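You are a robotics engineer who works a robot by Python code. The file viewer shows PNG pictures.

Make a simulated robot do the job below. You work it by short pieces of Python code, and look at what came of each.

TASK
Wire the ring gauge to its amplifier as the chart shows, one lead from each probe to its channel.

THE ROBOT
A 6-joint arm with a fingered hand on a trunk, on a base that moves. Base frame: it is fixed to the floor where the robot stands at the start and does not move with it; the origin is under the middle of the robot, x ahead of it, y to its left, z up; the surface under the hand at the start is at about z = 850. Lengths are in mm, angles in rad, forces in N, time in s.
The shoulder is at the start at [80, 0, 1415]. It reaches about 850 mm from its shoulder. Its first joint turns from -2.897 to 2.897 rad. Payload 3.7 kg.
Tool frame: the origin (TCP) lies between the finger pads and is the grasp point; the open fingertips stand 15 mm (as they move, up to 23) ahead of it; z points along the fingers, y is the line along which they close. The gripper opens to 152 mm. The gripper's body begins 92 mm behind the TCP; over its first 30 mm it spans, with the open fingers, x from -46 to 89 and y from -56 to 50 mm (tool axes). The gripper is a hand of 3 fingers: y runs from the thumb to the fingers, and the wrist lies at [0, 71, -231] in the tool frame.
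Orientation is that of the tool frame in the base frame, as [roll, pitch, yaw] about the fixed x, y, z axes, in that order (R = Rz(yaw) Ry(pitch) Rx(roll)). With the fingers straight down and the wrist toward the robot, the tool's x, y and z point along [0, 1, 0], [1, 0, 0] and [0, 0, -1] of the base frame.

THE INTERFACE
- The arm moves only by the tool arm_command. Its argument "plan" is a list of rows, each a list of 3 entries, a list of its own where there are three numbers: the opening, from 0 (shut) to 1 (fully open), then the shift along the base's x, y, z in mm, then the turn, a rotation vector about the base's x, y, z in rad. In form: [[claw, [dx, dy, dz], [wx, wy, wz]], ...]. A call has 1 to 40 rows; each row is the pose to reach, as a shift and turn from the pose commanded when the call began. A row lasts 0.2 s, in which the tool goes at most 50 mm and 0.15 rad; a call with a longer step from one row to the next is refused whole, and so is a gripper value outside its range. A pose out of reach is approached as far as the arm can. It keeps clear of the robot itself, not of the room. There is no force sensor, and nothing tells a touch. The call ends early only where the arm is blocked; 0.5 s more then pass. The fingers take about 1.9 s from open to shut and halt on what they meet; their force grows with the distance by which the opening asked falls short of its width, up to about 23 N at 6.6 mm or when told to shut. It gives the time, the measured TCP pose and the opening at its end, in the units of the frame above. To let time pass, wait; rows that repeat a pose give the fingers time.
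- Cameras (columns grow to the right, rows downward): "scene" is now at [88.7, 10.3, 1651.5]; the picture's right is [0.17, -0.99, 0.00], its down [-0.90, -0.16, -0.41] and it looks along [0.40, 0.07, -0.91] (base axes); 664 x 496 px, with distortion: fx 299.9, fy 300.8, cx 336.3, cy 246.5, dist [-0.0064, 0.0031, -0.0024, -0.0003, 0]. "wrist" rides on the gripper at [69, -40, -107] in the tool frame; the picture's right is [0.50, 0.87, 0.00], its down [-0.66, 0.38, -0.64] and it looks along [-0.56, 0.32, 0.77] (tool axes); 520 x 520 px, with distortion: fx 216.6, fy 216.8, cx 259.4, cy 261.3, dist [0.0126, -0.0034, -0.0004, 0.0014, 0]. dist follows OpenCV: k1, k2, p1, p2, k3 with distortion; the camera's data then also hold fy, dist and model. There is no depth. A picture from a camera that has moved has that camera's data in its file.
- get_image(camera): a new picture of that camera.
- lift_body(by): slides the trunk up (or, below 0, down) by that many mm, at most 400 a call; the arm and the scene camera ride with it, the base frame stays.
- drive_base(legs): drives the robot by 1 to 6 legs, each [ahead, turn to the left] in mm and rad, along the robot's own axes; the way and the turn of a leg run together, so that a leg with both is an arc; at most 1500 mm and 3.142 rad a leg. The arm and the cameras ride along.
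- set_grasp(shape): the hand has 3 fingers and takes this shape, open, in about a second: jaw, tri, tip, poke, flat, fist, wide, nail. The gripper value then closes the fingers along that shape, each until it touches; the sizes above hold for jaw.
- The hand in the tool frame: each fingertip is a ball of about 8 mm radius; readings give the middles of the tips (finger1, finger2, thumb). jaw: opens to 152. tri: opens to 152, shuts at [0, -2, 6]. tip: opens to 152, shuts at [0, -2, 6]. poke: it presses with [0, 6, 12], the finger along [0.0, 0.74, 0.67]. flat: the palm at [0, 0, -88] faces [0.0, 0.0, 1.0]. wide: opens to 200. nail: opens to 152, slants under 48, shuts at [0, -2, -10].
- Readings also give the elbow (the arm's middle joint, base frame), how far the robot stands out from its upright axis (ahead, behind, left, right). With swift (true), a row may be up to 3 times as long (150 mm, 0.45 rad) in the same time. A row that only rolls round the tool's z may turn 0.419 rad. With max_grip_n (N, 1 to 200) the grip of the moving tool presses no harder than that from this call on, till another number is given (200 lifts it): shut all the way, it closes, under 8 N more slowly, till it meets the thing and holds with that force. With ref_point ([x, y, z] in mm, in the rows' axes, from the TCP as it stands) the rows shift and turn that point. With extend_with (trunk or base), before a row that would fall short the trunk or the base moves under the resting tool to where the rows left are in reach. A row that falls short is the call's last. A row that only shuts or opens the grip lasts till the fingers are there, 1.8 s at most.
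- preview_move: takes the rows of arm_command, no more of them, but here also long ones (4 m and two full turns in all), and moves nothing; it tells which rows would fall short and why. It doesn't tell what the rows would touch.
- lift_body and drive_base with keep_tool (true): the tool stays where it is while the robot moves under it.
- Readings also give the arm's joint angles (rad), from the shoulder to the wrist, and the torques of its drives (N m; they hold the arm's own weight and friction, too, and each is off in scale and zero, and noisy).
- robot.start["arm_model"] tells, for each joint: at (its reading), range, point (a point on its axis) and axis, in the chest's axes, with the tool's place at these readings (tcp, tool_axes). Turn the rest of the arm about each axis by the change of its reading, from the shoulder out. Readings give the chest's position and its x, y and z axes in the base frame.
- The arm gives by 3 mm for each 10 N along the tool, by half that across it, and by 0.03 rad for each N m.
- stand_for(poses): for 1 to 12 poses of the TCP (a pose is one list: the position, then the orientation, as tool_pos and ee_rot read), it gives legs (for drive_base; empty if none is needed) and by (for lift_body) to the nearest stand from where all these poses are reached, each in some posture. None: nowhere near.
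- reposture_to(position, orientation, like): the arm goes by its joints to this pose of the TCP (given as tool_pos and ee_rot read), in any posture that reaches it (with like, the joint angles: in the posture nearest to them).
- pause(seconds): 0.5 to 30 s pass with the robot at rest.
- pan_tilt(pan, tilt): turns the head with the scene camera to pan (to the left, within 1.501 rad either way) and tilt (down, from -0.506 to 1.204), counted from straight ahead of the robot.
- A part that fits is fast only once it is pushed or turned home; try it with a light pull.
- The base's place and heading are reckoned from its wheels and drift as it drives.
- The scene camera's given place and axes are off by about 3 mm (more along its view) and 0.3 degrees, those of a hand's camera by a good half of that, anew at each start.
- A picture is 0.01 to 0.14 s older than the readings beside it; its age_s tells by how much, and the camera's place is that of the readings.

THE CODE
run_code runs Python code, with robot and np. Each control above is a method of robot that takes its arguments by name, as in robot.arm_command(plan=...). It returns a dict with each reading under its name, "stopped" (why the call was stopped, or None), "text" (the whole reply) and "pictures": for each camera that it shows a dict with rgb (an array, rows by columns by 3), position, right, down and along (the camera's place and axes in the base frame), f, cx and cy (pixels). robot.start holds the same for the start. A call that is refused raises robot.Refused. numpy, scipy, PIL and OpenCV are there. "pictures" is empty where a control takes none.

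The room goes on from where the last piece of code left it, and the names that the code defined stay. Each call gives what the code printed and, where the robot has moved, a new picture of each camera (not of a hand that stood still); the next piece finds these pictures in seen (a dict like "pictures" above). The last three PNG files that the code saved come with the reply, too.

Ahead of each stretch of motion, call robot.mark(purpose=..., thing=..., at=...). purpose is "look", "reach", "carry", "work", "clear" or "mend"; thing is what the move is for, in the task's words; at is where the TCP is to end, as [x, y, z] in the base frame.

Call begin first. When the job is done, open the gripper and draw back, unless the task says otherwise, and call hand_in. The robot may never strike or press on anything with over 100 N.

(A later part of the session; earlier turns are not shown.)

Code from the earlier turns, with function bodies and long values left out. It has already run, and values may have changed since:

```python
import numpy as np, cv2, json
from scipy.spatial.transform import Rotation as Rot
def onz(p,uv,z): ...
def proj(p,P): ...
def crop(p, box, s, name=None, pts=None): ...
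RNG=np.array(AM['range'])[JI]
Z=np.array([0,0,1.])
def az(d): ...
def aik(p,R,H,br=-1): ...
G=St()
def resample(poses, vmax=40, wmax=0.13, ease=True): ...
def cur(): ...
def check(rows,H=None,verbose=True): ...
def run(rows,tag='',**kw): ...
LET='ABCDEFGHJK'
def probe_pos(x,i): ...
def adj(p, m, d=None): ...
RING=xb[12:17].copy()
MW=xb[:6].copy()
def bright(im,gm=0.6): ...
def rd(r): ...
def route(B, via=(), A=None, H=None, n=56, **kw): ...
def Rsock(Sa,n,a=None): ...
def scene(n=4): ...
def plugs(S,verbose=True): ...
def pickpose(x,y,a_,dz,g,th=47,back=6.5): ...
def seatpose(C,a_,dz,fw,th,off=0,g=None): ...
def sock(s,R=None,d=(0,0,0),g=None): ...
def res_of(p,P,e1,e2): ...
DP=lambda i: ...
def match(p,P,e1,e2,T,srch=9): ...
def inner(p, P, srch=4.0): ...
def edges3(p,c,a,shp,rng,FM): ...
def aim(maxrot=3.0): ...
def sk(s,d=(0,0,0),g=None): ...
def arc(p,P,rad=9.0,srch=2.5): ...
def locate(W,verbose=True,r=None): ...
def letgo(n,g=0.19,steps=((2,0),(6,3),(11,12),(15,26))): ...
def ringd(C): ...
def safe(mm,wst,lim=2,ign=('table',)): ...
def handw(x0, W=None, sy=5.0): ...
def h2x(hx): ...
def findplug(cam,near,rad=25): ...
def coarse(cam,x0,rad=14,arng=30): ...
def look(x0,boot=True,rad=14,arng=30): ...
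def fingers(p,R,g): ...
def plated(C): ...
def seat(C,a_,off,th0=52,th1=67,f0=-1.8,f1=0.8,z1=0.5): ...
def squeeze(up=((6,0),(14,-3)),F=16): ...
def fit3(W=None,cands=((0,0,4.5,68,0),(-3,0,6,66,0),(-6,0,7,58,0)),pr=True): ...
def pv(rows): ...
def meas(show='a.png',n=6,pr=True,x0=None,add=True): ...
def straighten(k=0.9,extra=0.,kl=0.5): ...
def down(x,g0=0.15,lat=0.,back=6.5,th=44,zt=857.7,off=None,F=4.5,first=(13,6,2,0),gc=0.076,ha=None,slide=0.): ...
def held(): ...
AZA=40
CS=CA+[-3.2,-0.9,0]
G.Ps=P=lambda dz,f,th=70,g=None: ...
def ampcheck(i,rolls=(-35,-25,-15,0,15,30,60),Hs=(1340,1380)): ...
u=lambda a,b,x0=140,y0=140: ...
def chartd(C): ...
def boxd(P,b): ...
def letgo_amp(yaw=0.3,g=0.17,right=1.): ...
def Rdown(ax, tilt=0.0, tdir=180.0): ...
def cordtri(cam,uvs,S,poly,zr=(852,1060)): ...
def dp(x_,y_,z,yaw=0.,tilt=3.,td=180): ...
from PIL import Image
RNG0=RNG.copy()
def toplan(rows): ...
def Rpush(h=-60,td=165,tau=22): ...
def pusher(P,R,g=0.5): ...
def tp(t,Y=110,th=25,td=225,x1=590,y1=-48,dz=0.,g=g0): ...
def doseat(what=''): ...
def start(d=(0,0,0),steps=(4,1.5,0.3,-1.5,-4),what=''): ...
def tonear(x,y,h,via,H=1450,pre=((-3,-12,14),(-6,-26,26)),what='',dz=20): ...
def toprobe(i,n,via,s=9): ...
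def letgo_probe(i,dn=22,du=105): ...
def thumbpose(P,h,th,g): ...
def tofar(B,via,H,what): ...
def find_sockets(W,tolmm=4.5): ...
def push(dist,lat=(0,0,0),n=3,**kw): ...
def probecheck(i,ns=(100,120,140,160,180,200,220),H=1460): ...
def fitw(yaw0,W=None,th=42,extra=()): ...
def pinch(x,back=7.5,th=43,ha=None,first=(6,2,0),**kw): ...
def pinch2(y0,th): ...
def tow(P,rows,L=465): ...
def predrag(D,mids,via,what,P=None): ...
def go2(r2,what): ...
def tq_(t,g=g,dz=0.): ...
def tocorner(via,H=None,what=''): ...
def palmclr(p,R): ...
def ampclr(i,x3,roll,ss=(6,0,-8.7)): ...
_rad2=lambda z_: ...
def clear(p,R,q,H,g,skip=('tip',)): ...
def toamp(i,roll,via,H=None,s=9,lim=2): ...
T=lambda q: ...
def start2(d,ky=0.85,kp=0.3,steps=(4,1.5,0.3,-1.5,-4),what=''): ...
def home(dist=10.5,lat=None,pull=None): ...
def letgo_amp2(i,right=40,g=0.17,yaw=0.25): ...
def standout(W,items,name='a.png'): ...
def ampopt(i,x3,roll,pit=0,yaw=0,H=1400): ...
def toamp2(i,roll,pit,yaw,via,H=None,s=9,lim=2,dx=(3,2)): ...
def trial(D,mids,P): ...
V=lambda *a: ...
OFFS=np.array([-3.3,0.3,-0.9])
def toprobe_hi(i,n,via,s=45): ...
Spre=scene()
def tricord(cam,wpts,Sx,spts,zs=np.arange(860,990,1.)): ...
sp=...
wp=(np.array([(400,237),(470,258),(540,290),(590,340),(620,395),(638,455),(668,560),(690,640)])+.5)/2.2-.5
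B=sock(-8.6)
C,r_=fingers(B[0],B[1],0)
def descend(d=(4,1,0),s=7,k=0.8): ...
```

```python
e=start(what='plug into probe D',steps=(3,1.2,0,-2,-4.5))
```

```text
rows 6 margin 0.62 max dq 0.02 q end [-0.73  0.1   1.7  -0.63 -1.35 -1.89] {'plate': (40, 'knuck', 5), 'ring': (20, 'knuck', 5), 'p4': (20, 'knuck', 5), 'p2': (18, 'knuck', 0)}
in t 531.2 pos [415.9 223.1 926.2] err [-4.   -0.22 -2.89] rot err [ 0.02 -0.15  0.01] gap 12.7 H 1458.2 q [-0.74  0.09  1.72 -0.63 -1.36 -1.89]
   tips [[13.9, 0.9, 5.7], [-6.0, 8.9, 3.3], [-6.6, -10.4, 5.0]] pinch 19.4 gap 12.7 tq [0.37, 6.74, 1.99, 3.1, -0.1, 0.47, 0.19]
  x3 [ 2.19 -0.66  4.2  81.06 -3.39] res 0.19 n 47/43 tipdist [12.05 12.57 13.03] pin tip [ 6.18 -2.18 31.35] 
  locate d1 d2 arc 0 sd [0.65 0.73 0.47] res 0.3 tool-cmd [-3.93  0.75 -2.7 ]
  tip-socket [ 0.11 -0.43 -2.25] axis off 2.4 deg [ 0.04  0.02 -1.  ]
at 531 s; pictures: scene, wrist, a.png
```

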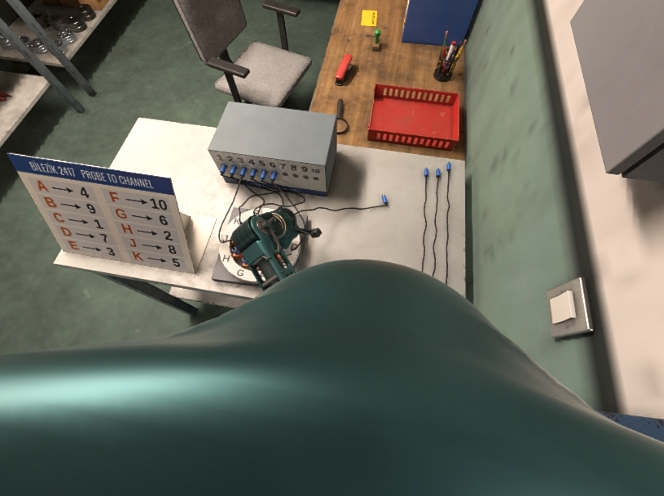

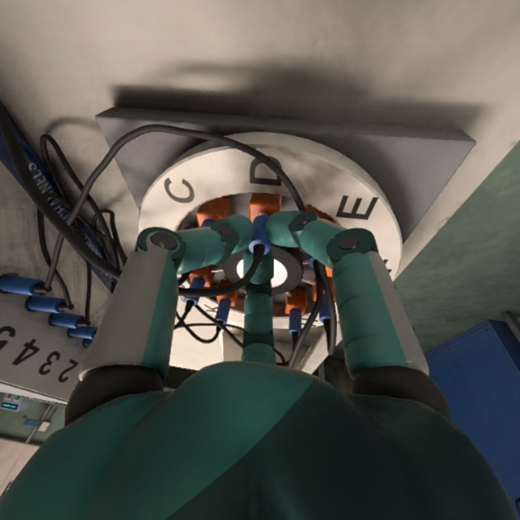

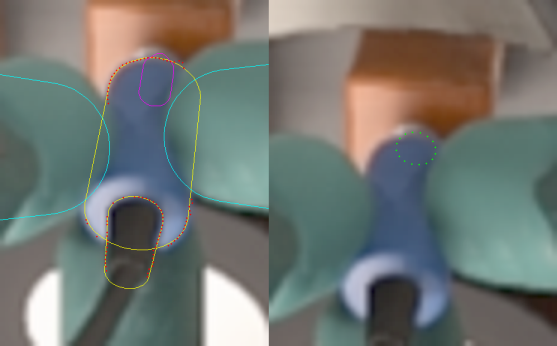

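```python
print(home(10.3))
```

```text
push t 532.4 pos [415.6 224.8 919.2] err [-4.24  1.27  0.41] rot err [ 0.16 -0.4   0.03] gap 13.3 H 1458.1 q [-0.74  0.09  1.69 -0.64 -1.33 -1.87]
   tips [[13.9, 0.9, 5.7], [-5.9, 9.8, 4.4], [-6.2, -9.7, 3.4]] pinch 19.5 gap 13.3 tq [0.02, 4.64, 2.14, 1.37, 0.49, -0.07, 0.11]
  x3 [ 2.33 -0.8   3.3  81.43 -3.74] res 0.20 n 54/42 tipdist [11.94 12.76 13.03] pin tip [ 6.02 -2.42 30.47] 
  locate d1 d2 arc 0 sd [0.66 0.73 0.46] res 0.1 tool-cmd [-4.08  0.9   0.12]
  tip-socket [ 0.2  -0.3  -8.84] axis off 3.1 deg [ 0.05  0.02 -1.  ]
  depth 8.8, give 4.6
push t 533.4 pos [416.  224.5 920.9] err [-3.84  0.97 -4.83] rot err [-0.08  0.03  0.21] gap 13.1 H 1458.2 q [-0.74  0.09  1.7  -0.64 -1.34 -1.87]
   tips [[13.9, 0.9, 5.7], [-5.7, 9.7, 4.1], [-6.0, -9.9, 5.1]] pinch 19.6 gap 13.1 tq [0.79, 8.71, 2.07, 5.15, -0.57, 0.82, 0.32]
  x3 [ 2.12 -0.75  4.47 81.92 -3.37] res 0.22 n 49/43 tipdist [12.15 12.64 12.94] pin tip [ 5.77 -2.27 31.66] 
  locate d1 d2 arc 0 sd [0.66 0.74 0.48] res 0.2 tool-cmd [-3.89  0.9  -5.69]
  tip-socket [ 0.45  0.03 -8.82] axis off 3.0 deg [ 0.05  0.03 -1.  ]
  pulled: depth 8.8, give -1.2
True
at 533 s; pictures: scene, wrist, a.png
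```

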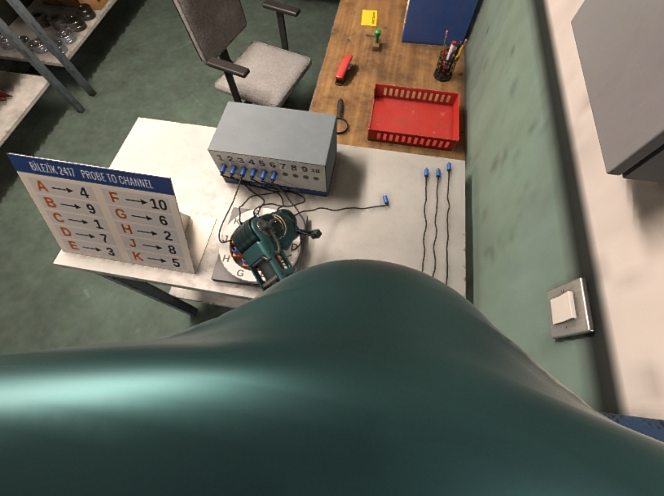

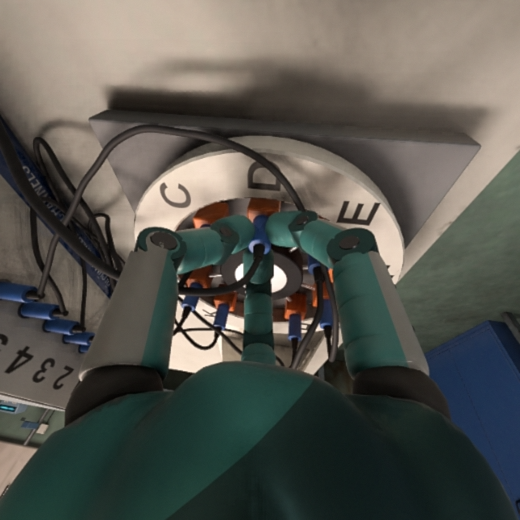

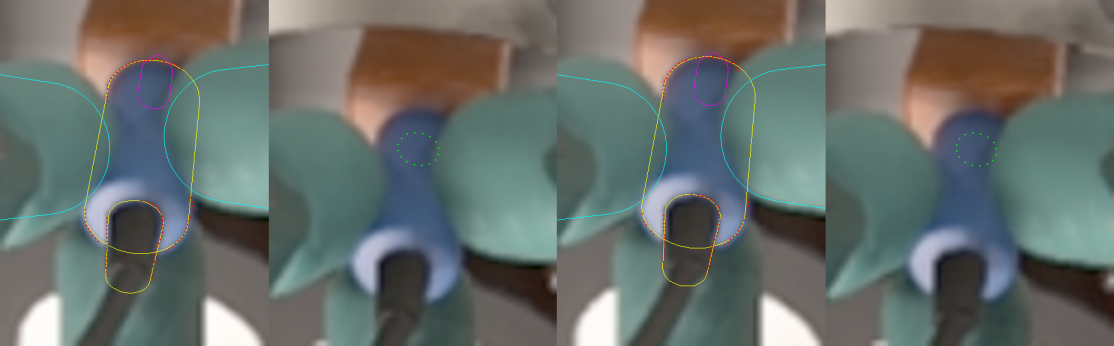

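```python
pl=letgo_probe(3)
```

```text
rows 6 margin 0.31 max dq 0.13 q end [-0.74  0.13  2.09 -0.62 -1.69 -2.12] {'plate': (39, 'knuck', 1), 'ring': (19, 'knuck', 1), 'p4': (19, 'knuck', 0), 'p3': (6, 'knuck', 0), 'p2': (17, 'knuck', 0)}
every row is in reach
let go t 535.7 pos [ 395.5  212.8 1026.7] err [-5.89  1.25 -4.03] rot err [ 0.02 -0.15  0.18] gap 23.6 H 1458.3 q [-0.75  0.11  2.09 -0.63 -1.68 -2.11]
  px [448.5 166. ] at 817 -255 az -1
  px [222.7 168.2] at 677 507 az 9
  px [232.8 169.5] at 678 471 az 8
  px [242.6 171. ] at 677 436 az 4
  px [252.7 172.2] at 678 401 az -2
  px [425.7 171.6] at 780 -179 az -2
  px [437.6 172.2] at 784 -219 az -5
  px [263.  174.2] at 676 364 az 3
  px [273.1 175.3] at 677 329 az 0
  px [387.9 197.9] at 653 -63 az 23
at 536 s; pictures: scene, wrist, s.png
```

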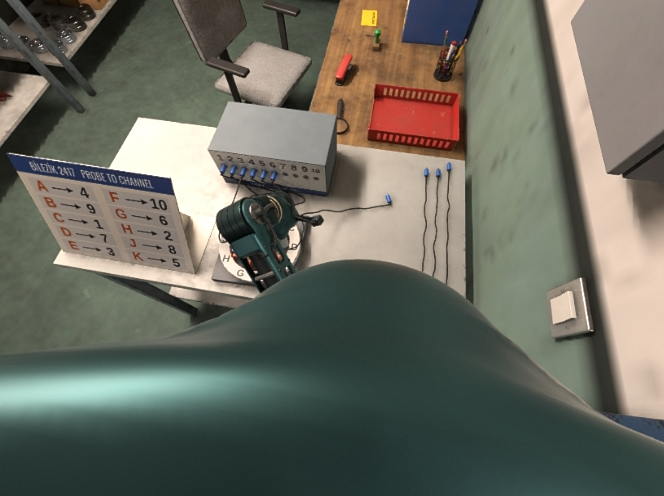

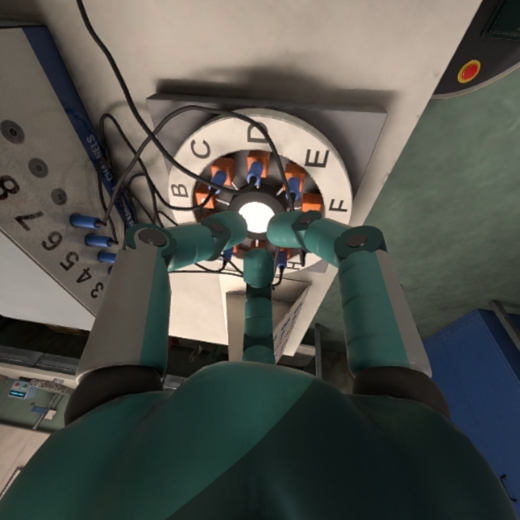

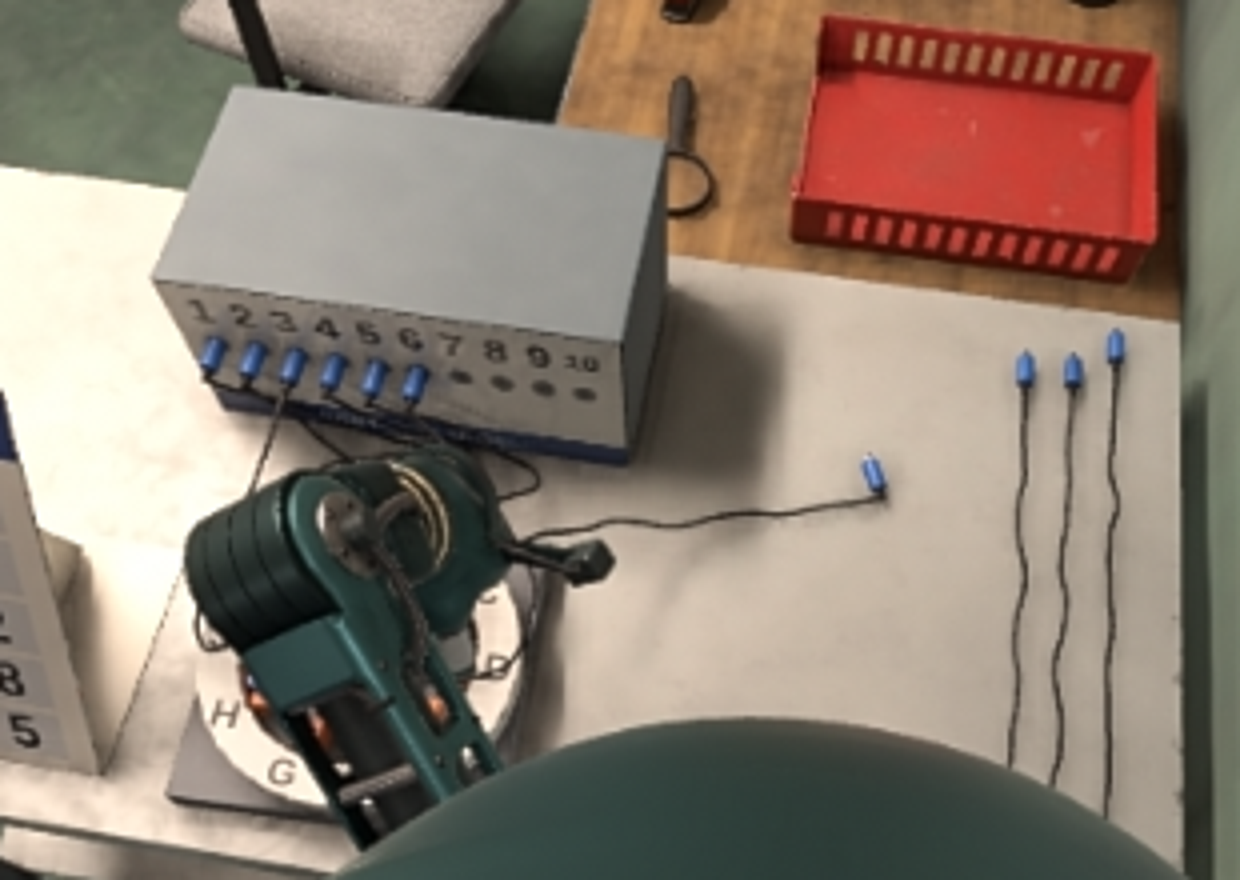

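```python
for h,th,back,dz in [(23,24,-7,6),(15,24,-7,6),(10,24,-7,6),(-25,24,-7,6),(23,43,-7,0),(15,43,-7,0),(-25,43,8.6,0)]:
  for H in (1458,1420,1400):
    B=pickpose(653,-63,h,dz,0.14,th=th,back=back); q,m=aik(B[0],B[1],H); print(h,th,H,round(m,2),q,{k:v for k,v in clear(B[0],B[1],q,H,0.14).items() if v[0]<30 and k[0]!='p'})
for th,dz in ((24,6),(43,0),(35,1)):
    B=pickpose(0,0,0,dz,0.14,th=th,back=-7)
    for g in (0.14,0.07):
        C,r_=fingers(B[0],B[1],g); print(th,g,np.c_[C,r_][[0,20,40,43,47,50]].round(1).tolist())
```

```text
23 24 1458 -0.66 None {'table': (9, 'knuck')}
23 24 1420 -0.47 None {'table': (9, 'knuck')}
23 24 1400 -0.37 None {'table': (9, 'knuck')}
15 24 1458 -0.57 None {'table': (9, 'knuck')}
15 24 1420 -0.37 None {'table': (9, 'knuck')}
15 24 1400 -0.27 None {'table': (9, 'knuck')}
10 24 1458 -0.51 None {'table': (9, 'knuck')}
10 24 1420 -0.31 None {'table': (9, 'knuck')}
10 24 1400 -0.21 None {'table': (9, 'knuck')}
-25 24 1458 -0.19 None {'table': (9, 'knuck')}
-25 24 1420 0.07 [ 0.19  0.83  0.41  0.63 -1.14  0.92] {'table': (9, 'knuck')}
-25 24 1400 0.18 [ 0.19  0.76  0.65  0.59 -1.28  1.02] {'table': (9, 'knuck')}
23 43 1458 -0.41 None {'table': (0, 'knuck')}
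23 43 1420 -0.19 None {'table': (0, 'knuck')}
23 43 1400 -0.07 None {'table': (0, 'knuck')}
15 43 1458 -0.28 None {'table': (0, 'knuck')}
15 43 1420 -0.05 None {'table': (0, 'knuck')}
15 43 1400 0.12 [ 0.32  0.74  0.54  0.68 -1.4   0.08] {'table': (0, 'knuck')}
-25 43 1458 0.29 [ 0.14  0.47  0.81  0.63 -0.87  0.8 ] {'table': (0, 'knuck')}
-25 43 1420 0.55 [ 0.14  0.41  1.06  0.55 -1.03  0.93] {'table': (0, 'knuck')}
-25 43 1400 0.67 [ 0.14  0.4   1.16  0.53 -1.11  0.98] {'table': (0, 'knuck')}
24 0.14 [[31.9, -0.0, 874.9, 8.5], [6.0, -16.4, 863.4, 8.5], [6.0, 16.4, 863.4, 8.5], [-0.5, 23.3, 868.2, 10.0], [-6.9, 30.1, 872.9, 10.5], [-13.3, 34.3, 881.3, 10.5]]
24 0.07 [[26.9, 0.0, 872.7, 8.5], [8.5, -11.7, 864.5, 8.5], [8.5, 11.7, 864.5, 8.5], [1.9, 18.8, 869.2, 10.0], [-4.7, 25.9, 873.9, 10.5], [-11.3, 30.5, 882.2, 10.5]]
43 0.14 [[26.8, -0.0, 876.4, 8.5], [6.1, -16.4, 857.1, 8.5], [6.1, 16.4, 857.1, 8.5], [-1.6, 23.3, 859.5, 10.0], [-9.3, 30.1, 861.9, 10.5], [-18.0, 34.3, 867.7, 10.5]]
43 0.07 [[22.9, 0.0, 872.7, 8.5], [8.1, -11.7, 858.9, 8.5], [8.1, 11.7, 858.9, 8.5], [0.3, 18.8, 861.2, 10.0], [-7.5, 25.9, 863.6, 10.5], [-16.4, 30.5, 869.2, 10.5]]
35 0.14 [[29.3, -0.0, 874.5, 8.5], [6.0, -16.4, 858.2, 8.5], [6.0, 16.4, 858.2, 8.5], [-1.2, 23.3, 861.7, 10.0], [-8.5, 30.1, 865.1, 10.5], [-16.3, 34.3, 872.1, 10.5]]
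35 0.07 [[24.8, 0.0, 871.3, 8.5], [8.3, -11.7, 859.8, 8.5], [8.3, 11.7, 859.8, 8.5], [0.9, 18.8, 863.1, 10.0], [-6.5, 25.9, 866.5, 10.5], [-14.5, 30.5, 873.4, 10.5]]
at 536 s; pictures: none, as the robot has not moved
```

```python
for h,th,back,dz in [(20,35,-6,1),(12,35,-6,1),(5,35,-5,1),(12,40,-6,0),(5,43,-5,0),(-30,40,-6,0),(-30,43,8.6,0)]:
  s=''
  for H in (1400,1380,1360,1340):
    B=pickpose(653,-63,h,dz,0.14,th=th,back=back); q,m=aik(B[0],B[1],H); s+=' %d: %.2f'%(H,m)
  print(h,th,s,q,{k:v for k,v in clear(B[0],B[1],q,H,0.14).items() if v[0]<30 and k[0]!='p'})
for H in (1400,1380,1360,1340):
    B=seatpose(CS,AZA,18,-2,52,OFFS); print(H,aik(B[0],B[1],H))
cam=adj(seen['wrist'],MW) if False else None
S=scene(); im=crop(S,(350,180,410,225),16,'s.png')
```

```text
20 35  1400: -0.12 1380: -0.02 1360: 0.13 1340: 0.22 [ 0.29  0.8   0.72  0.59 -1.72  0.25] {'table': (2, 'knuck')}
12 35  1400: 0.05 1380: 0.16 1360: 0.26 1340: 0.31 [ 0.28  0.72  0.87  0.62 -1.7   0.42] {'table': (2, 'knuck')}
5 35  1400: 0.16 1380: 0.26 1360: 0.37 1340: 0.35 [ 0.27  0.66  0.98  0.63 -1.66  0.56] {'table': (2, 'knuck')}
12 40  1400: 0.13 1380: 0.24 1360: 0.35 1340: 0.34 [ 0.3   0.65  0.97  0.65 -1.66  0.37] {'table': (0, 'knuck')}
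5 43  1400: 0.29 1380: 0.41 1360: 0.48 1340: 0.42 [ 0.29  0.56  1.12  0.67 -1.59  0.48] {'table': (0, 'knuck')}
-30 40  1400: 0.53 1380: 0.65 1360: 0.76 1340: 0.72 [ 0.13  0.47  1.3   0.45 -1.29  1.2 ] {'table': (0, 'knuck')}
-30 43  1400: 0.68 1380: 0.80 1360: 0.81 1340: 0.75 [ 0.11  0.39  1.4   0.43 -1.26  1.21] {'table': (0, 'knuck')}
1400 (array([ 0.03,  0.56,  1.44,  0.83, -1.95,  0.38]), np.float64(0.057409917644041686))
1380 (array([ 0.03,  0.58,  1.49,  0.85, -1.99,  0.43]), np.float64(0.01549192975227931))
1360 (array([ 0.03,  0.61,  1.52,  0.87, -2.03,  0.48]), np.float64(-0.024190465715587806))
1340 (array([ 0.03,  0.63,  1.56,  0.89, -2.07,  0.53]), np.float64(-0.06161175668857011))
at 536 s; pictures: s.png
```

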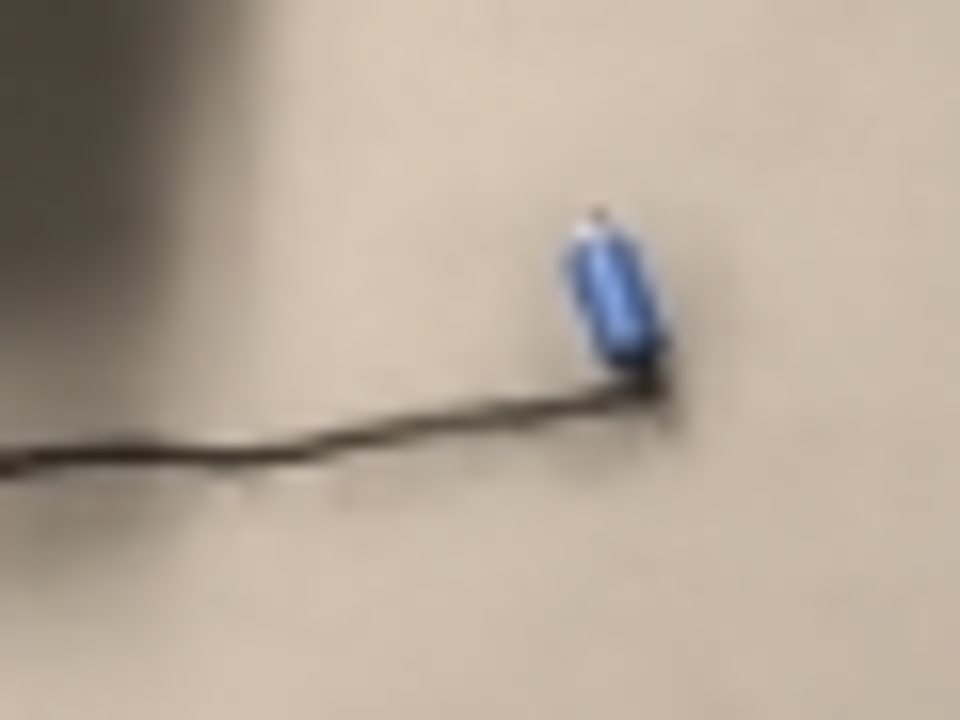

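```python
B=pickpose(651,-64,8,17,0.16,th=40,back=-4)
tofar(B,[(470,120,1050),(590,-20,1000)],1405,'second plug of the lead from probe D')
x,im=look([651,-64,22]); Image.fromarray(im).save('a.png')
```

```text
rows 27 margin 0.13 max dq 0.12 q end [ 0.29  0.64  0.8   0.66 -1.48  0.33] {}
rows 1 margin 0.29 max dq 0.00 q end [ 0.29  0.64  0.8   0.66 -1.48  0.33] {'table': (17, 'knuck', 0)}
every row is in reach
over t 541.8 pos [654.2 -61.6 934.7] err [-3.2   1.5  -3.09] rot err [ 0.06 -0.08 -0.09] gap 23.6 H 1458.3 q [ 0.29  0.62  0.81  0.66 -1.48  0.32]
lift None [-3.7   1.3  -4.49] 1405.1 [ 0.29  0.62  0.82  0.66 -1.48  0.32]
   tips [[19.5, 0.3, 6.0], [-10.8, 17.5, 5.9], [-9.3, -16.6, 6.1]] pinch 34.1 gap 23.6 tq [0.27, 12.18, 1.58, 3.77, 0.95, 0.31, 0.04]
  coarse [651.44 -65.69  24.71] lying [651.62 -65.99  23.02] res 0.22 n 95 implied-cmd [-5.12 -0.32 -4.46]
at 543 s; pictures: scene, wrist, a.png
```

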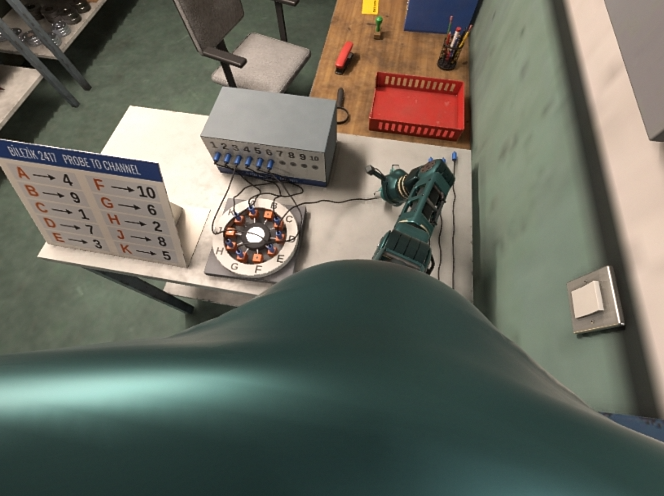

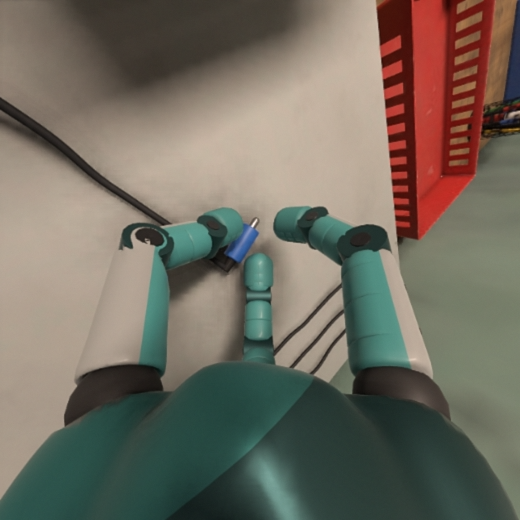

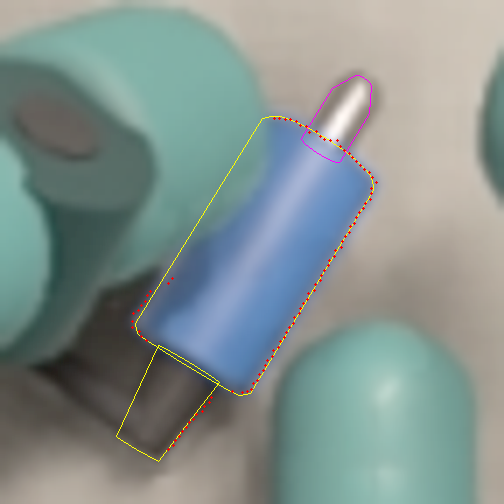

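```python
cam=adj(G.W,MW); cp=np.array([onz(cam,uv,854.5) for uv in [(222,266),(160,218),(110,186)]]); print(cp.round())
B=pickpose(x[0],x[1],8,1,0.16,th=40,back=-4); C,r_=fingers(B[0],B[1],0.16); L_=np.vstack([np.linspace(a,b,30) for a,b in zip(cp[:-1],cp[1:])])
cl=(np.linalg.norm(C[:,None]-L_[None],axis=2).min(1)-r_-1.8).min(); print('cord clearance',cl); assert cl>1.5
def turnplug(x,ang,slide=(0,0,0),n=7,gopen=0.15):
    tail=np.array([x[0],x[1],857.])-az(x[2])*22+(G.p-G.pt0 if False else 0); p0,R0,g=cur(); off=G.pt-G.p0; rows=[]
    for t in (np.cumsum([.6]+[1]*(n-2)+[.5])/(n-0.9)):
        Q=Rot.from_rotvec([0,0,np.radians(ang)*t]).as_matrix(); rows.append((tail+Q@(p0+off-tail)-off+np.array(slide,float)*t+Z*min(1,3*t)*0.8,Q@R0,g))
    mm,dq,wst=check(rows); safe(mm,wst); assert pv(rows)
    robot.mark(purpose='work',thing='turn the loose plug so that it can be gripped',at=[float(v) for v in rows[-1][0]])
    p,R,_=rows[-1]; r=run(rows+[(p,R,gopen),(p+Z*4,R,gopen)],'turn'); rd(r)
    c=tail+az(x[2]+ang)*22+np.array(slide,float); return [c[0],c[1],x[2]+ang]
G.p0=G.p.copy(); robot.mark(purpose='reach',thing='second plug of the lead from probe D',at=[float(v) for v in B[0]])
down(x,g0=0.16,back=-4,th=40,zt=858.7,ha=8,first=(10,4,0),gc=0.06,F=3.5)
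```

```text
[[632. -73. 854.]
 [617. -23. 854.]
 [607.   2. 854.]]
cord clearance 3.037479992453407
pinch t 545.1 pos [657.2 -63.1 868.6] err [-5.28  0.72 -4.55] rot err [0.19 0.06 0.03] gap 13.6 H 1405.1 q [ 0.29  0.67  0.67  0.67 -1.41  0.26]
   tips [[9.4, 0.0, 3.5], [-7.9, 12.7, 5.9], [-7.1, -12.2, 5.0]] pinch 24.9 gap 13.6 tq [1.2, 11.46, 2.2, 3.02, 0.59, 0.25, 0.22]
at 545 s; pictures: scene, wrist
```

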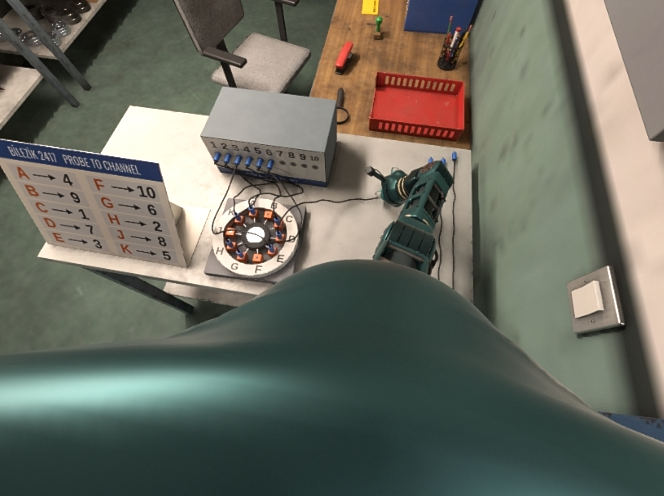

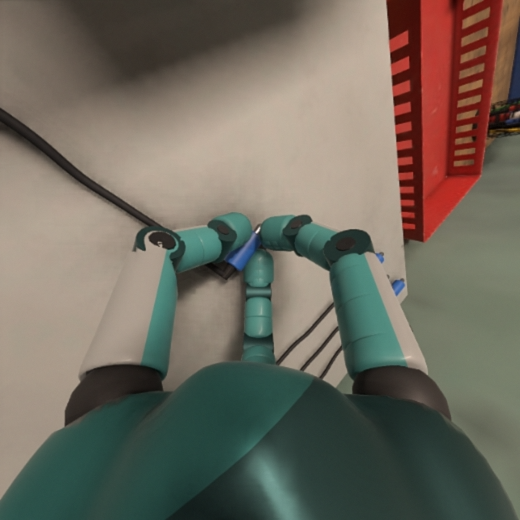

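```python
G.pt=G.p0+np.array([-5,0,-4.5])
xn=turnplug(x,-46,slide=(-4,-4,0)); print(xn)
x,im=look(xn); Image.fromarray(im).save('a.png')
```

```text
rows 7 margin 0.24 max dq 0.16 q end [ 0.14  0.48  1.05  0.44 -1.02  1.22] {'table': (8, 'knuck', 0), 'p0': (20, 'palm', 3), 'p3': (20, 'palm', 1), 'p2': (20, 'palm', 2), 'p9': (20, 'palm', 3)}
every row is in reach
turn t 548.3 pos [652.7 -88.3 873. ] err [-5.55  1.59 -4.95] rot err [0.03 0.19 0.21] gap 24.0 H 1405.1 q [ 0.14  0.47  1.07  0.43 -1.03  1.22]
   tips [[16.5, -0.0, 5.6], [-10.2, 17.7, 5.8], [-10.7, -17.4, 6.3]] pinch 35.1 gap 24.0 tq [0.91, 11.58, 1.64, 5.04, 0.65, 0.77, 0.14]
[np.float64(647.6247182122786), np.float64(-87.18070635072918), np.float64(-22.982180914027992)]
  coarse [647.87 -87.6  -28.24] lying [647.85 -87.67 -29.5 ] res 0.38 n 122 implied-cmd [-5.91 -0.3  -3.48]
at 548 s; pictures: scene, wrist, a.png
```

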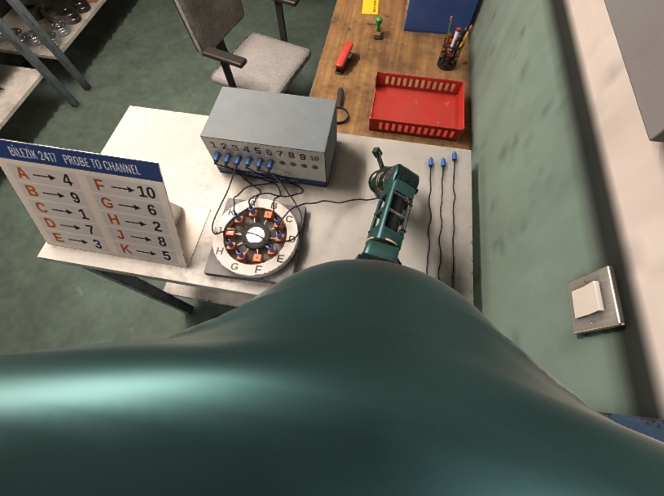

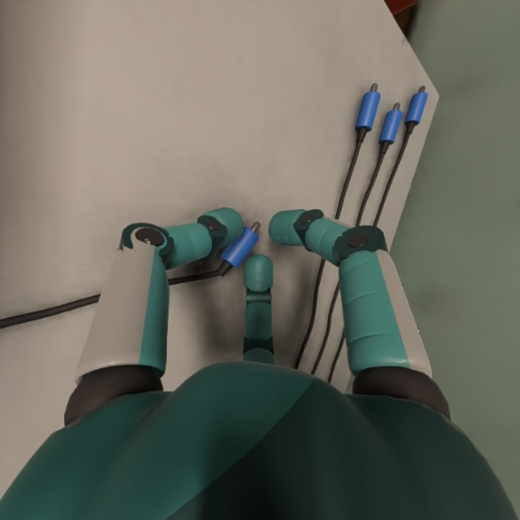

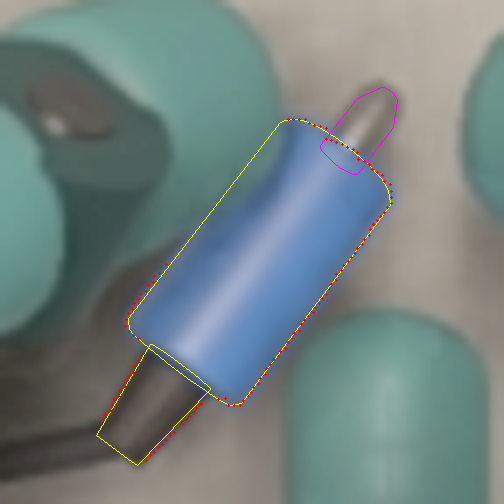

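```python
robot.mark(purpose='reach',thing='second plug of the lead from probe D',at=[641.,-84.,868.])
pinch(x,back=8.4,th=43,ha=-31,first=(5,2,0))
```

```text
pinch t 550.2 pos [644.4 -82.6 868.9] err [-3.38  1.44 -3.07] rot err [-0.09 -0.14  0.31] gap 17.0 H 1405.1 q [ 0.16  0.4   1.14  0.49 -1.05  1.05]
   tips [[10.0, -0.1, 3.8], [-7.3, 13.3, 4.8], [-7.4, -13.2, 4.5]] pinch 26.5 gap 17.0 tq [0.99, 10.09, 2.52, 3.31, 0.43, 0.59, 0.25]
  x3 [-11.32   0.31  11.13  38.91  -4.33] res 0.17 n 51/43 tipdist [15.11 13.62 13.77] delta -3.5 back 8.9 pin [13.99 -2.16 26.43]
lift t 551.1 pos [643.  -85.9 885.1] err [-4.78 -1.86 -3.87] rot err [ 0.   -0.12  0.38] gap 15.0 H 1405.1 q [ 0.17  0.39  1.22  0.48 -1.11  1.08]
   tips [[11.4, 0.2, 4.0], [-7.9, 13.0, 6.1], [-7.4, -12.6, 6.1]] pinch 25.6 gap 15.0 tq [1.42, 10.94, 2.26, 4.21, 0.5, 0.78, 0.12]
  x3 [-12.2    0.59  11.98  41.42  -3.82] res 0.17 n 52/34 tipdist [17.15 12.88 13.28] delta -2.9 back 8.5 pin [12.85 -1.64 28.1 ]
at 551 s; pictures: scene, wrist, a.png
```

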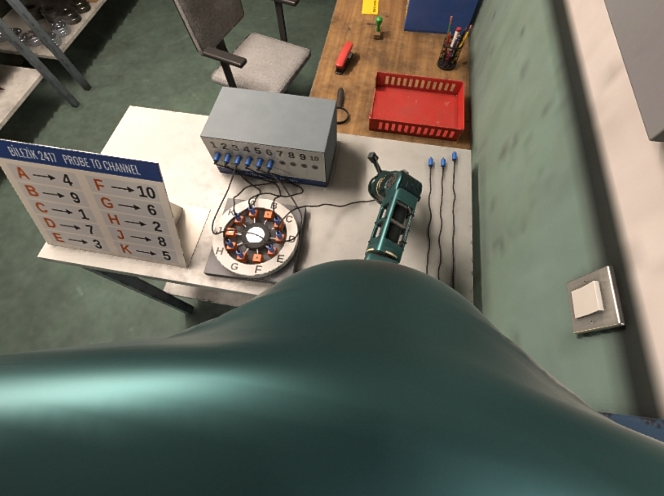

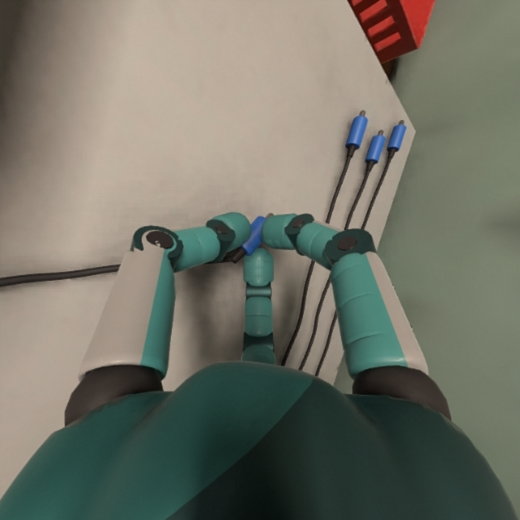

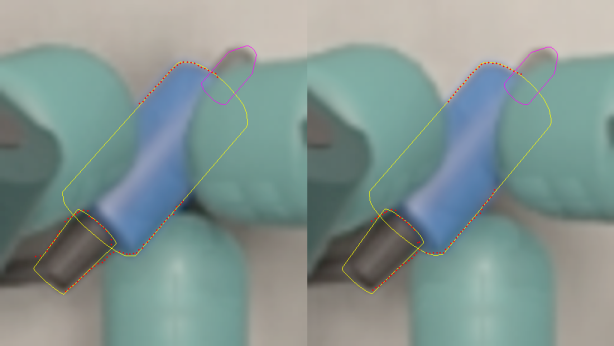

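```python
tocorner(via=[(603,-10,960),(594,80,1040)],what='second plug of the lead from probe D')
```

```text
rows 11 margin 0.07 max dq 0.18 q end [ 0.03  0.56  1.43  0.82 -1.94  0.37] {'amp': (18, 'knuck', 10), 'table': (34, 'knuck', 0), 'p7': (20, 'palm', 1), 'p4': (20, 'palm', 2), 'p0': (20, 'palm', 0), 'p6': (20, 'palm', 3), 'p3': (20, 'palm', 0), 'p2': (20, 'palm', 0), 'p9': (20, 'palm', 0)}
every row is in reach
to corner t 553.9 pos [ 621.4  134.3 1037.2] err [-5.22  0.51 -1.89] rot err [-0.15 -0.2   0.06] gap 13.5 H 1405.1 q [ 0.03  0.54  1.46  0.82 -1.94  0.37]
   tips [[10.6, -0.0, 4.3], [-6.5, 14.0, 5.9], [-7.4, -12.6, 6.1]] pinch 26.6 gap 13.5 tq [1.07, 11.16, 2.07, 4.46, 1.07, 0.53, 0.13]
  x3 [-14.45   0.99  14.5   41.5   -2.76] res 0.30 n 49/47 tipdist [17.89 14.33 14.09] delta -5.0 back 8.9 pin [12.48 -0.74 29.83]
[-5.02 -0.65 -2.47]
Traceback (most recent call last):
  File "code335", line 1, in <module>
    tocorner(via=[(603,-10,960),(594,80,1040)],what='second plug of the lead from probe D')
    ~~~~~~~~^^^^^^^^^^^^^^^^^^^^^^^^^^^^^^^^^^^^^^^^^^^^^^^^^^^^^^^^^^^^^^^^^^^^^^^^^^^^^^^
  File "code276", line 4, in tocorner
    rows=resample(route(B,via=via),wmax=0.14); mm,dq,wst=check(rows); safe(mm,wst); assert pv(rows); go2(rows,what)
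                                                                                                     ~~~^^^^^^^^^^^
  File "code262", line 10, in go2
    robot.mark(purpose='carry',thing=what,at=[float(v) for v in r2[-1][0]]); r=run(r2,'to corner'); rd(r); hx,im=fitw(G.x3[4],th=G.x3[3]+2,extra=[G.x3]); Image.fromarray(im).save('b.png'); print(implied(G.W)[0]-G.p); held()
                                                                                                                                                                                                                         ~~~~^^
  File "code153", line 5, in held
    if not ok: raise RuntimeError('plug not held')
               ^^^^^^^^^^^^^^^^^^^^^^^^^^^^^^^^^^^
RuntimeError: plug not held
at 554 s; pictures: scene, wrist, b.png
```

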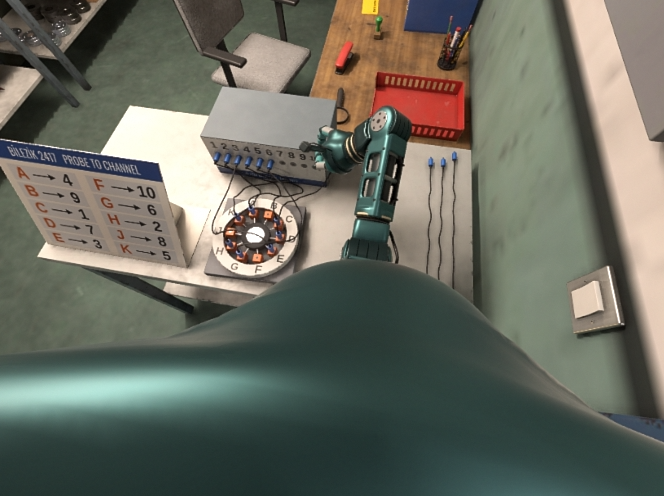

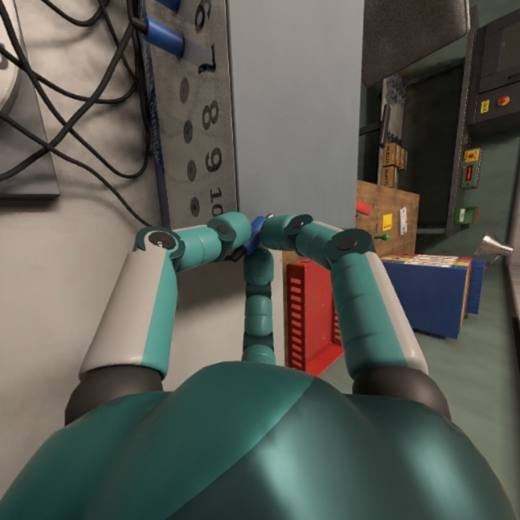

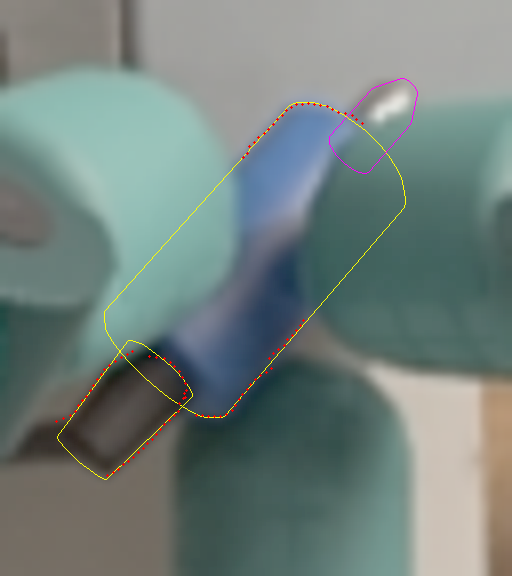

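```python
OFFS=np.array([-3.9,-0.2,-0.9]); doseat('second plug of the lead from probe D')
x3=G.x3.copy(); x3[3]+=3; x3[4]+=2
for roll in (-30,-22,-16,-10):
    for pit,yaw in ((0,0),(2,0),(4,0),(2,2),(4,2)):
        print(roll,pit,yaw,ampopt(6,x3,roll,pit,yaw))
```

```text
touch t 554.8 pos [ 621.8  135.  1028.2] err [-5.44  0.69 -1.68] rot err [ 0.28 -0.23 -0.01] gap 13.4 H 1404.9 q [ 0.04  0.52  1.43  0.83 -1.9   0.33]
press t 556.1 pos [ 623.   134.8 1017.6] err [-4.13  0.58 -2.29] rot err [-0.2  -0.46 -0.2 ] gap 15.4 H 1404.9 q [ 0.1   0.4   1.41  0.96 -1.68  0.05]
   tips [[16.2, -0.3, 6.0], [-6.7, 12.6, 5.2], [-7.1, -13.1, 6.4]] pinch 25.8 gap 15.4 tq [0.68, 9.18, 2.17, 3.44, 0.66, 0.22, 0.28]
  x3 [ 2.03 -0.07  4.89 67.62 -7.64] res 0.27 n 83/51 tipdist [13.16 14.33 15.86] pin tip [11.99 -3.58 30.19] 
squeeze t 557.8 pos [ 619.2  132.7 1029.8] err [-5.64  0.41 -4.79] rot err [ 0.15 -0.1   0.21] gap 13.8 H 1406.3 q [ 0.1   0.4   1.46  0.98 -1.72  0.09]
   tips [[15.8, 0.5, 6.0], [-5.4, 9.8, 4.2], [-4.8, -9.8, 4.8]] pinch 19.6 gap 13.8 tq [1.1, 10.46, 2.24, 4.04, 1.36, 0.64, 0.09]
  x3 [ 3.01 -0.62  3.13 74.65 -7.15] res 0.21 n 53/49 tipdist [12.38 12.49 11.96] pin tip [ 9.48 -3.69 29.56] 
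-30 0 0 ({'A': -7.5, 'C': 8.4}, np.float64(11.1), np.float64(5.2), np.float64(0.69), {'ring': (10, 'fing')})
-30 2 0 ({'A': 0.1, 'C': 11.3}, np.float64(11.6), np.float64(4.9), np.float64(0.73), {'ring': (13, 'fing')})
-30 4 0 ({'A': 1.4, 'C': 14.9}, np.float64(11.2), np.float64(4.5), np.float64(0.76), {})
-30 2 2 ({'A': 2.4, 'C': 9.1}, np.float64(12.4), np.float64(5.0), np.float64(0.77), {'ring': (13, 'fing')})
-30 4 2 ({'A': 4.7, 'C': 12.3}, np.float64(12.1), np.float64(4.7), np.float64(0.81), {})
-22 0 0 ({'A': -0.9, 'C': 7.6}, np.float64(9.6), np.float64(5.2), np.float64(0.75), {})
-22 2 0 ({'A': 0.6, 'C': 10.8}, np.float64(8.7), np.float64(4.9), np.float64(0.79), {})
-22 4 0 ({'A': 3.1, 'C': 14.4}, np.float64(7.8), np.float64(4.5), np.float64(0.83), {})
-22 2 2 ({'A': 4.3, 'C': 8.8}, np.float64(9.6), np.float64(4.9), np.float64(0.83), {})
-22 4 2 ({'A': 7.0, 'C': 12.2}, np.float64(8.8), np.float64(4.6), np.float64(0.87), {})
-16 0 0 ({'A': 0.3, 'C': 6.9}, np.float64(7.0), np.float64(5.2), np.float64(0.79), {'p2': (14, 'flange')})
-16 2 0 ({'A': 2.9, 'C': 9.9}, np.float64(6.0), np.float64(4.8), np.float64(0.83), {})
-16 4 0 ({'A': 5.6, 'C': 14.0}, np.float64(5.1), np.float64(4.5), np.float64(0.86), {})
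-16 2 2 ({'A': 6.0, 'C': 8.3}, np.float64(6.9), np.float64(4.9), np.float64(0.86), {})
-16 4 2 ({'A': 9.1, 'C': 12.0}, np.float64(6.1), np.float64(4.5), np.float64(0.9), {})
-10 0 0 ({'A': 1.5, 'C': 6.4}, np.float64(4.2), np.float64(5.2), np.float64(0.82), {'p2': (13, 'flange')})
-10 2 0 ({'A': 5.1, 'C': 9.3}, np.float64(3.3), np.float64(4.8), np.float64(0.86), {})
-10 4 0 ({'A': 8.1, 'C': 13.2}, np.float64(2.4), np.float64(4.5), np.float64(0.89), {})
-10 2 2 ({'A': 8.2, 'C': 7.8}, np.float64(4.2), np.float64(4.9), np.float64(0.89), {})
-10 4 2 ({'A': 11.3, 'C': 11.4}, np.float64(3.4), np.float64(4.5), np.float64(0.93), {})
at 558 s; pictures: scene, wrist, a.png
```

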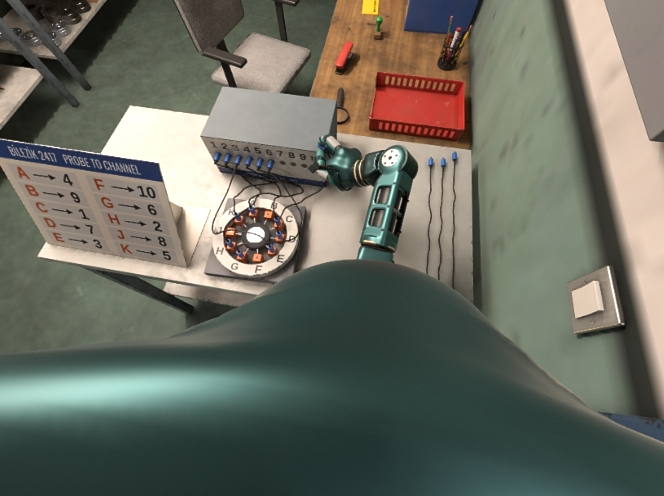

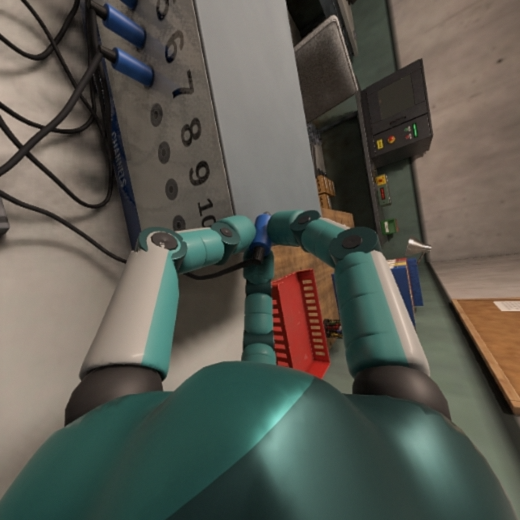

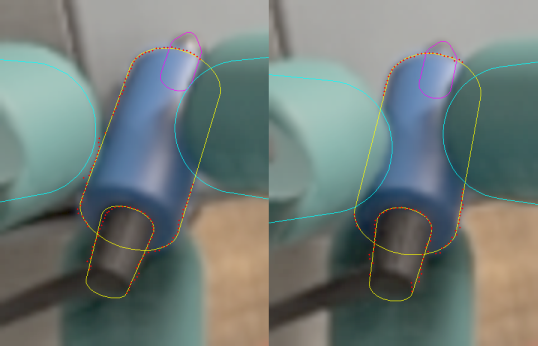

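```python
e=toamp2(6,-15,3,1.5,[(600,180,1062),(585,240,1030)],H=None,s=8)
```

```text
rows 9 margin 0.26 max dq 0.29 q end [-0.68  0.24  1.33 -0.23 -0.71  1.34] {'amp': (18, 'knuck', 0), 'plate': (41, 'fing', 8), 'ring': (23, 'fing', 8), 'c4': (33, 'knuck', 7), 'p7': (20, 'palm', 5), 'p4': (20, 'palm', 3), 'p0': (8, 'palm', 8), 'p6': (20, 'palm', 4), 'p3': (20, 'palm', 4), 'c5': (5, 'knuck', 7), 'p2': (11, 'palm', 8), 'p9': (20, 'palm', 6)}
every row is in reach
to ch t 560.1 pos [585.4 262.2 943.1] err [-4.69  1.98 -2.52] rot err [-0.03  0.23  0.35] gap 13.6 H 1406.3 q [-0.69  0.23  1.34 -0.23 -0.71  1.34]
   tips [[15.0, -0.5, 5.0], [-5.5, 8.3, 3.8], [-5.9, -9.9, 5.2]] pinch 18.3 gap 13.6 tq [1.16, 8.08, 2.02, 4.58, 0.02, 0.79, 0.11]
  x3 [ 3.05 -0.44  3.94 78.47 -4.4 ] res 0.24 n 48/46 tipdist [12.18 12.15 12.51] pin tip [ 8.12 -2.39 30.85] 
  locate c6 c8 c9 arc 0 sd [0.48 0.28 0.27] res 0.8 tool-cmd [-5.8   0.99 -4.09]
  tip-socket [-10.49   0.44  -3.87] axis off 3.9 deg [ 1.    0.02 -0.07]
palm {'A': 5.3, 'C': 5.5}
at 560 s; pictures: scene, wrist, a.png, s.png
```

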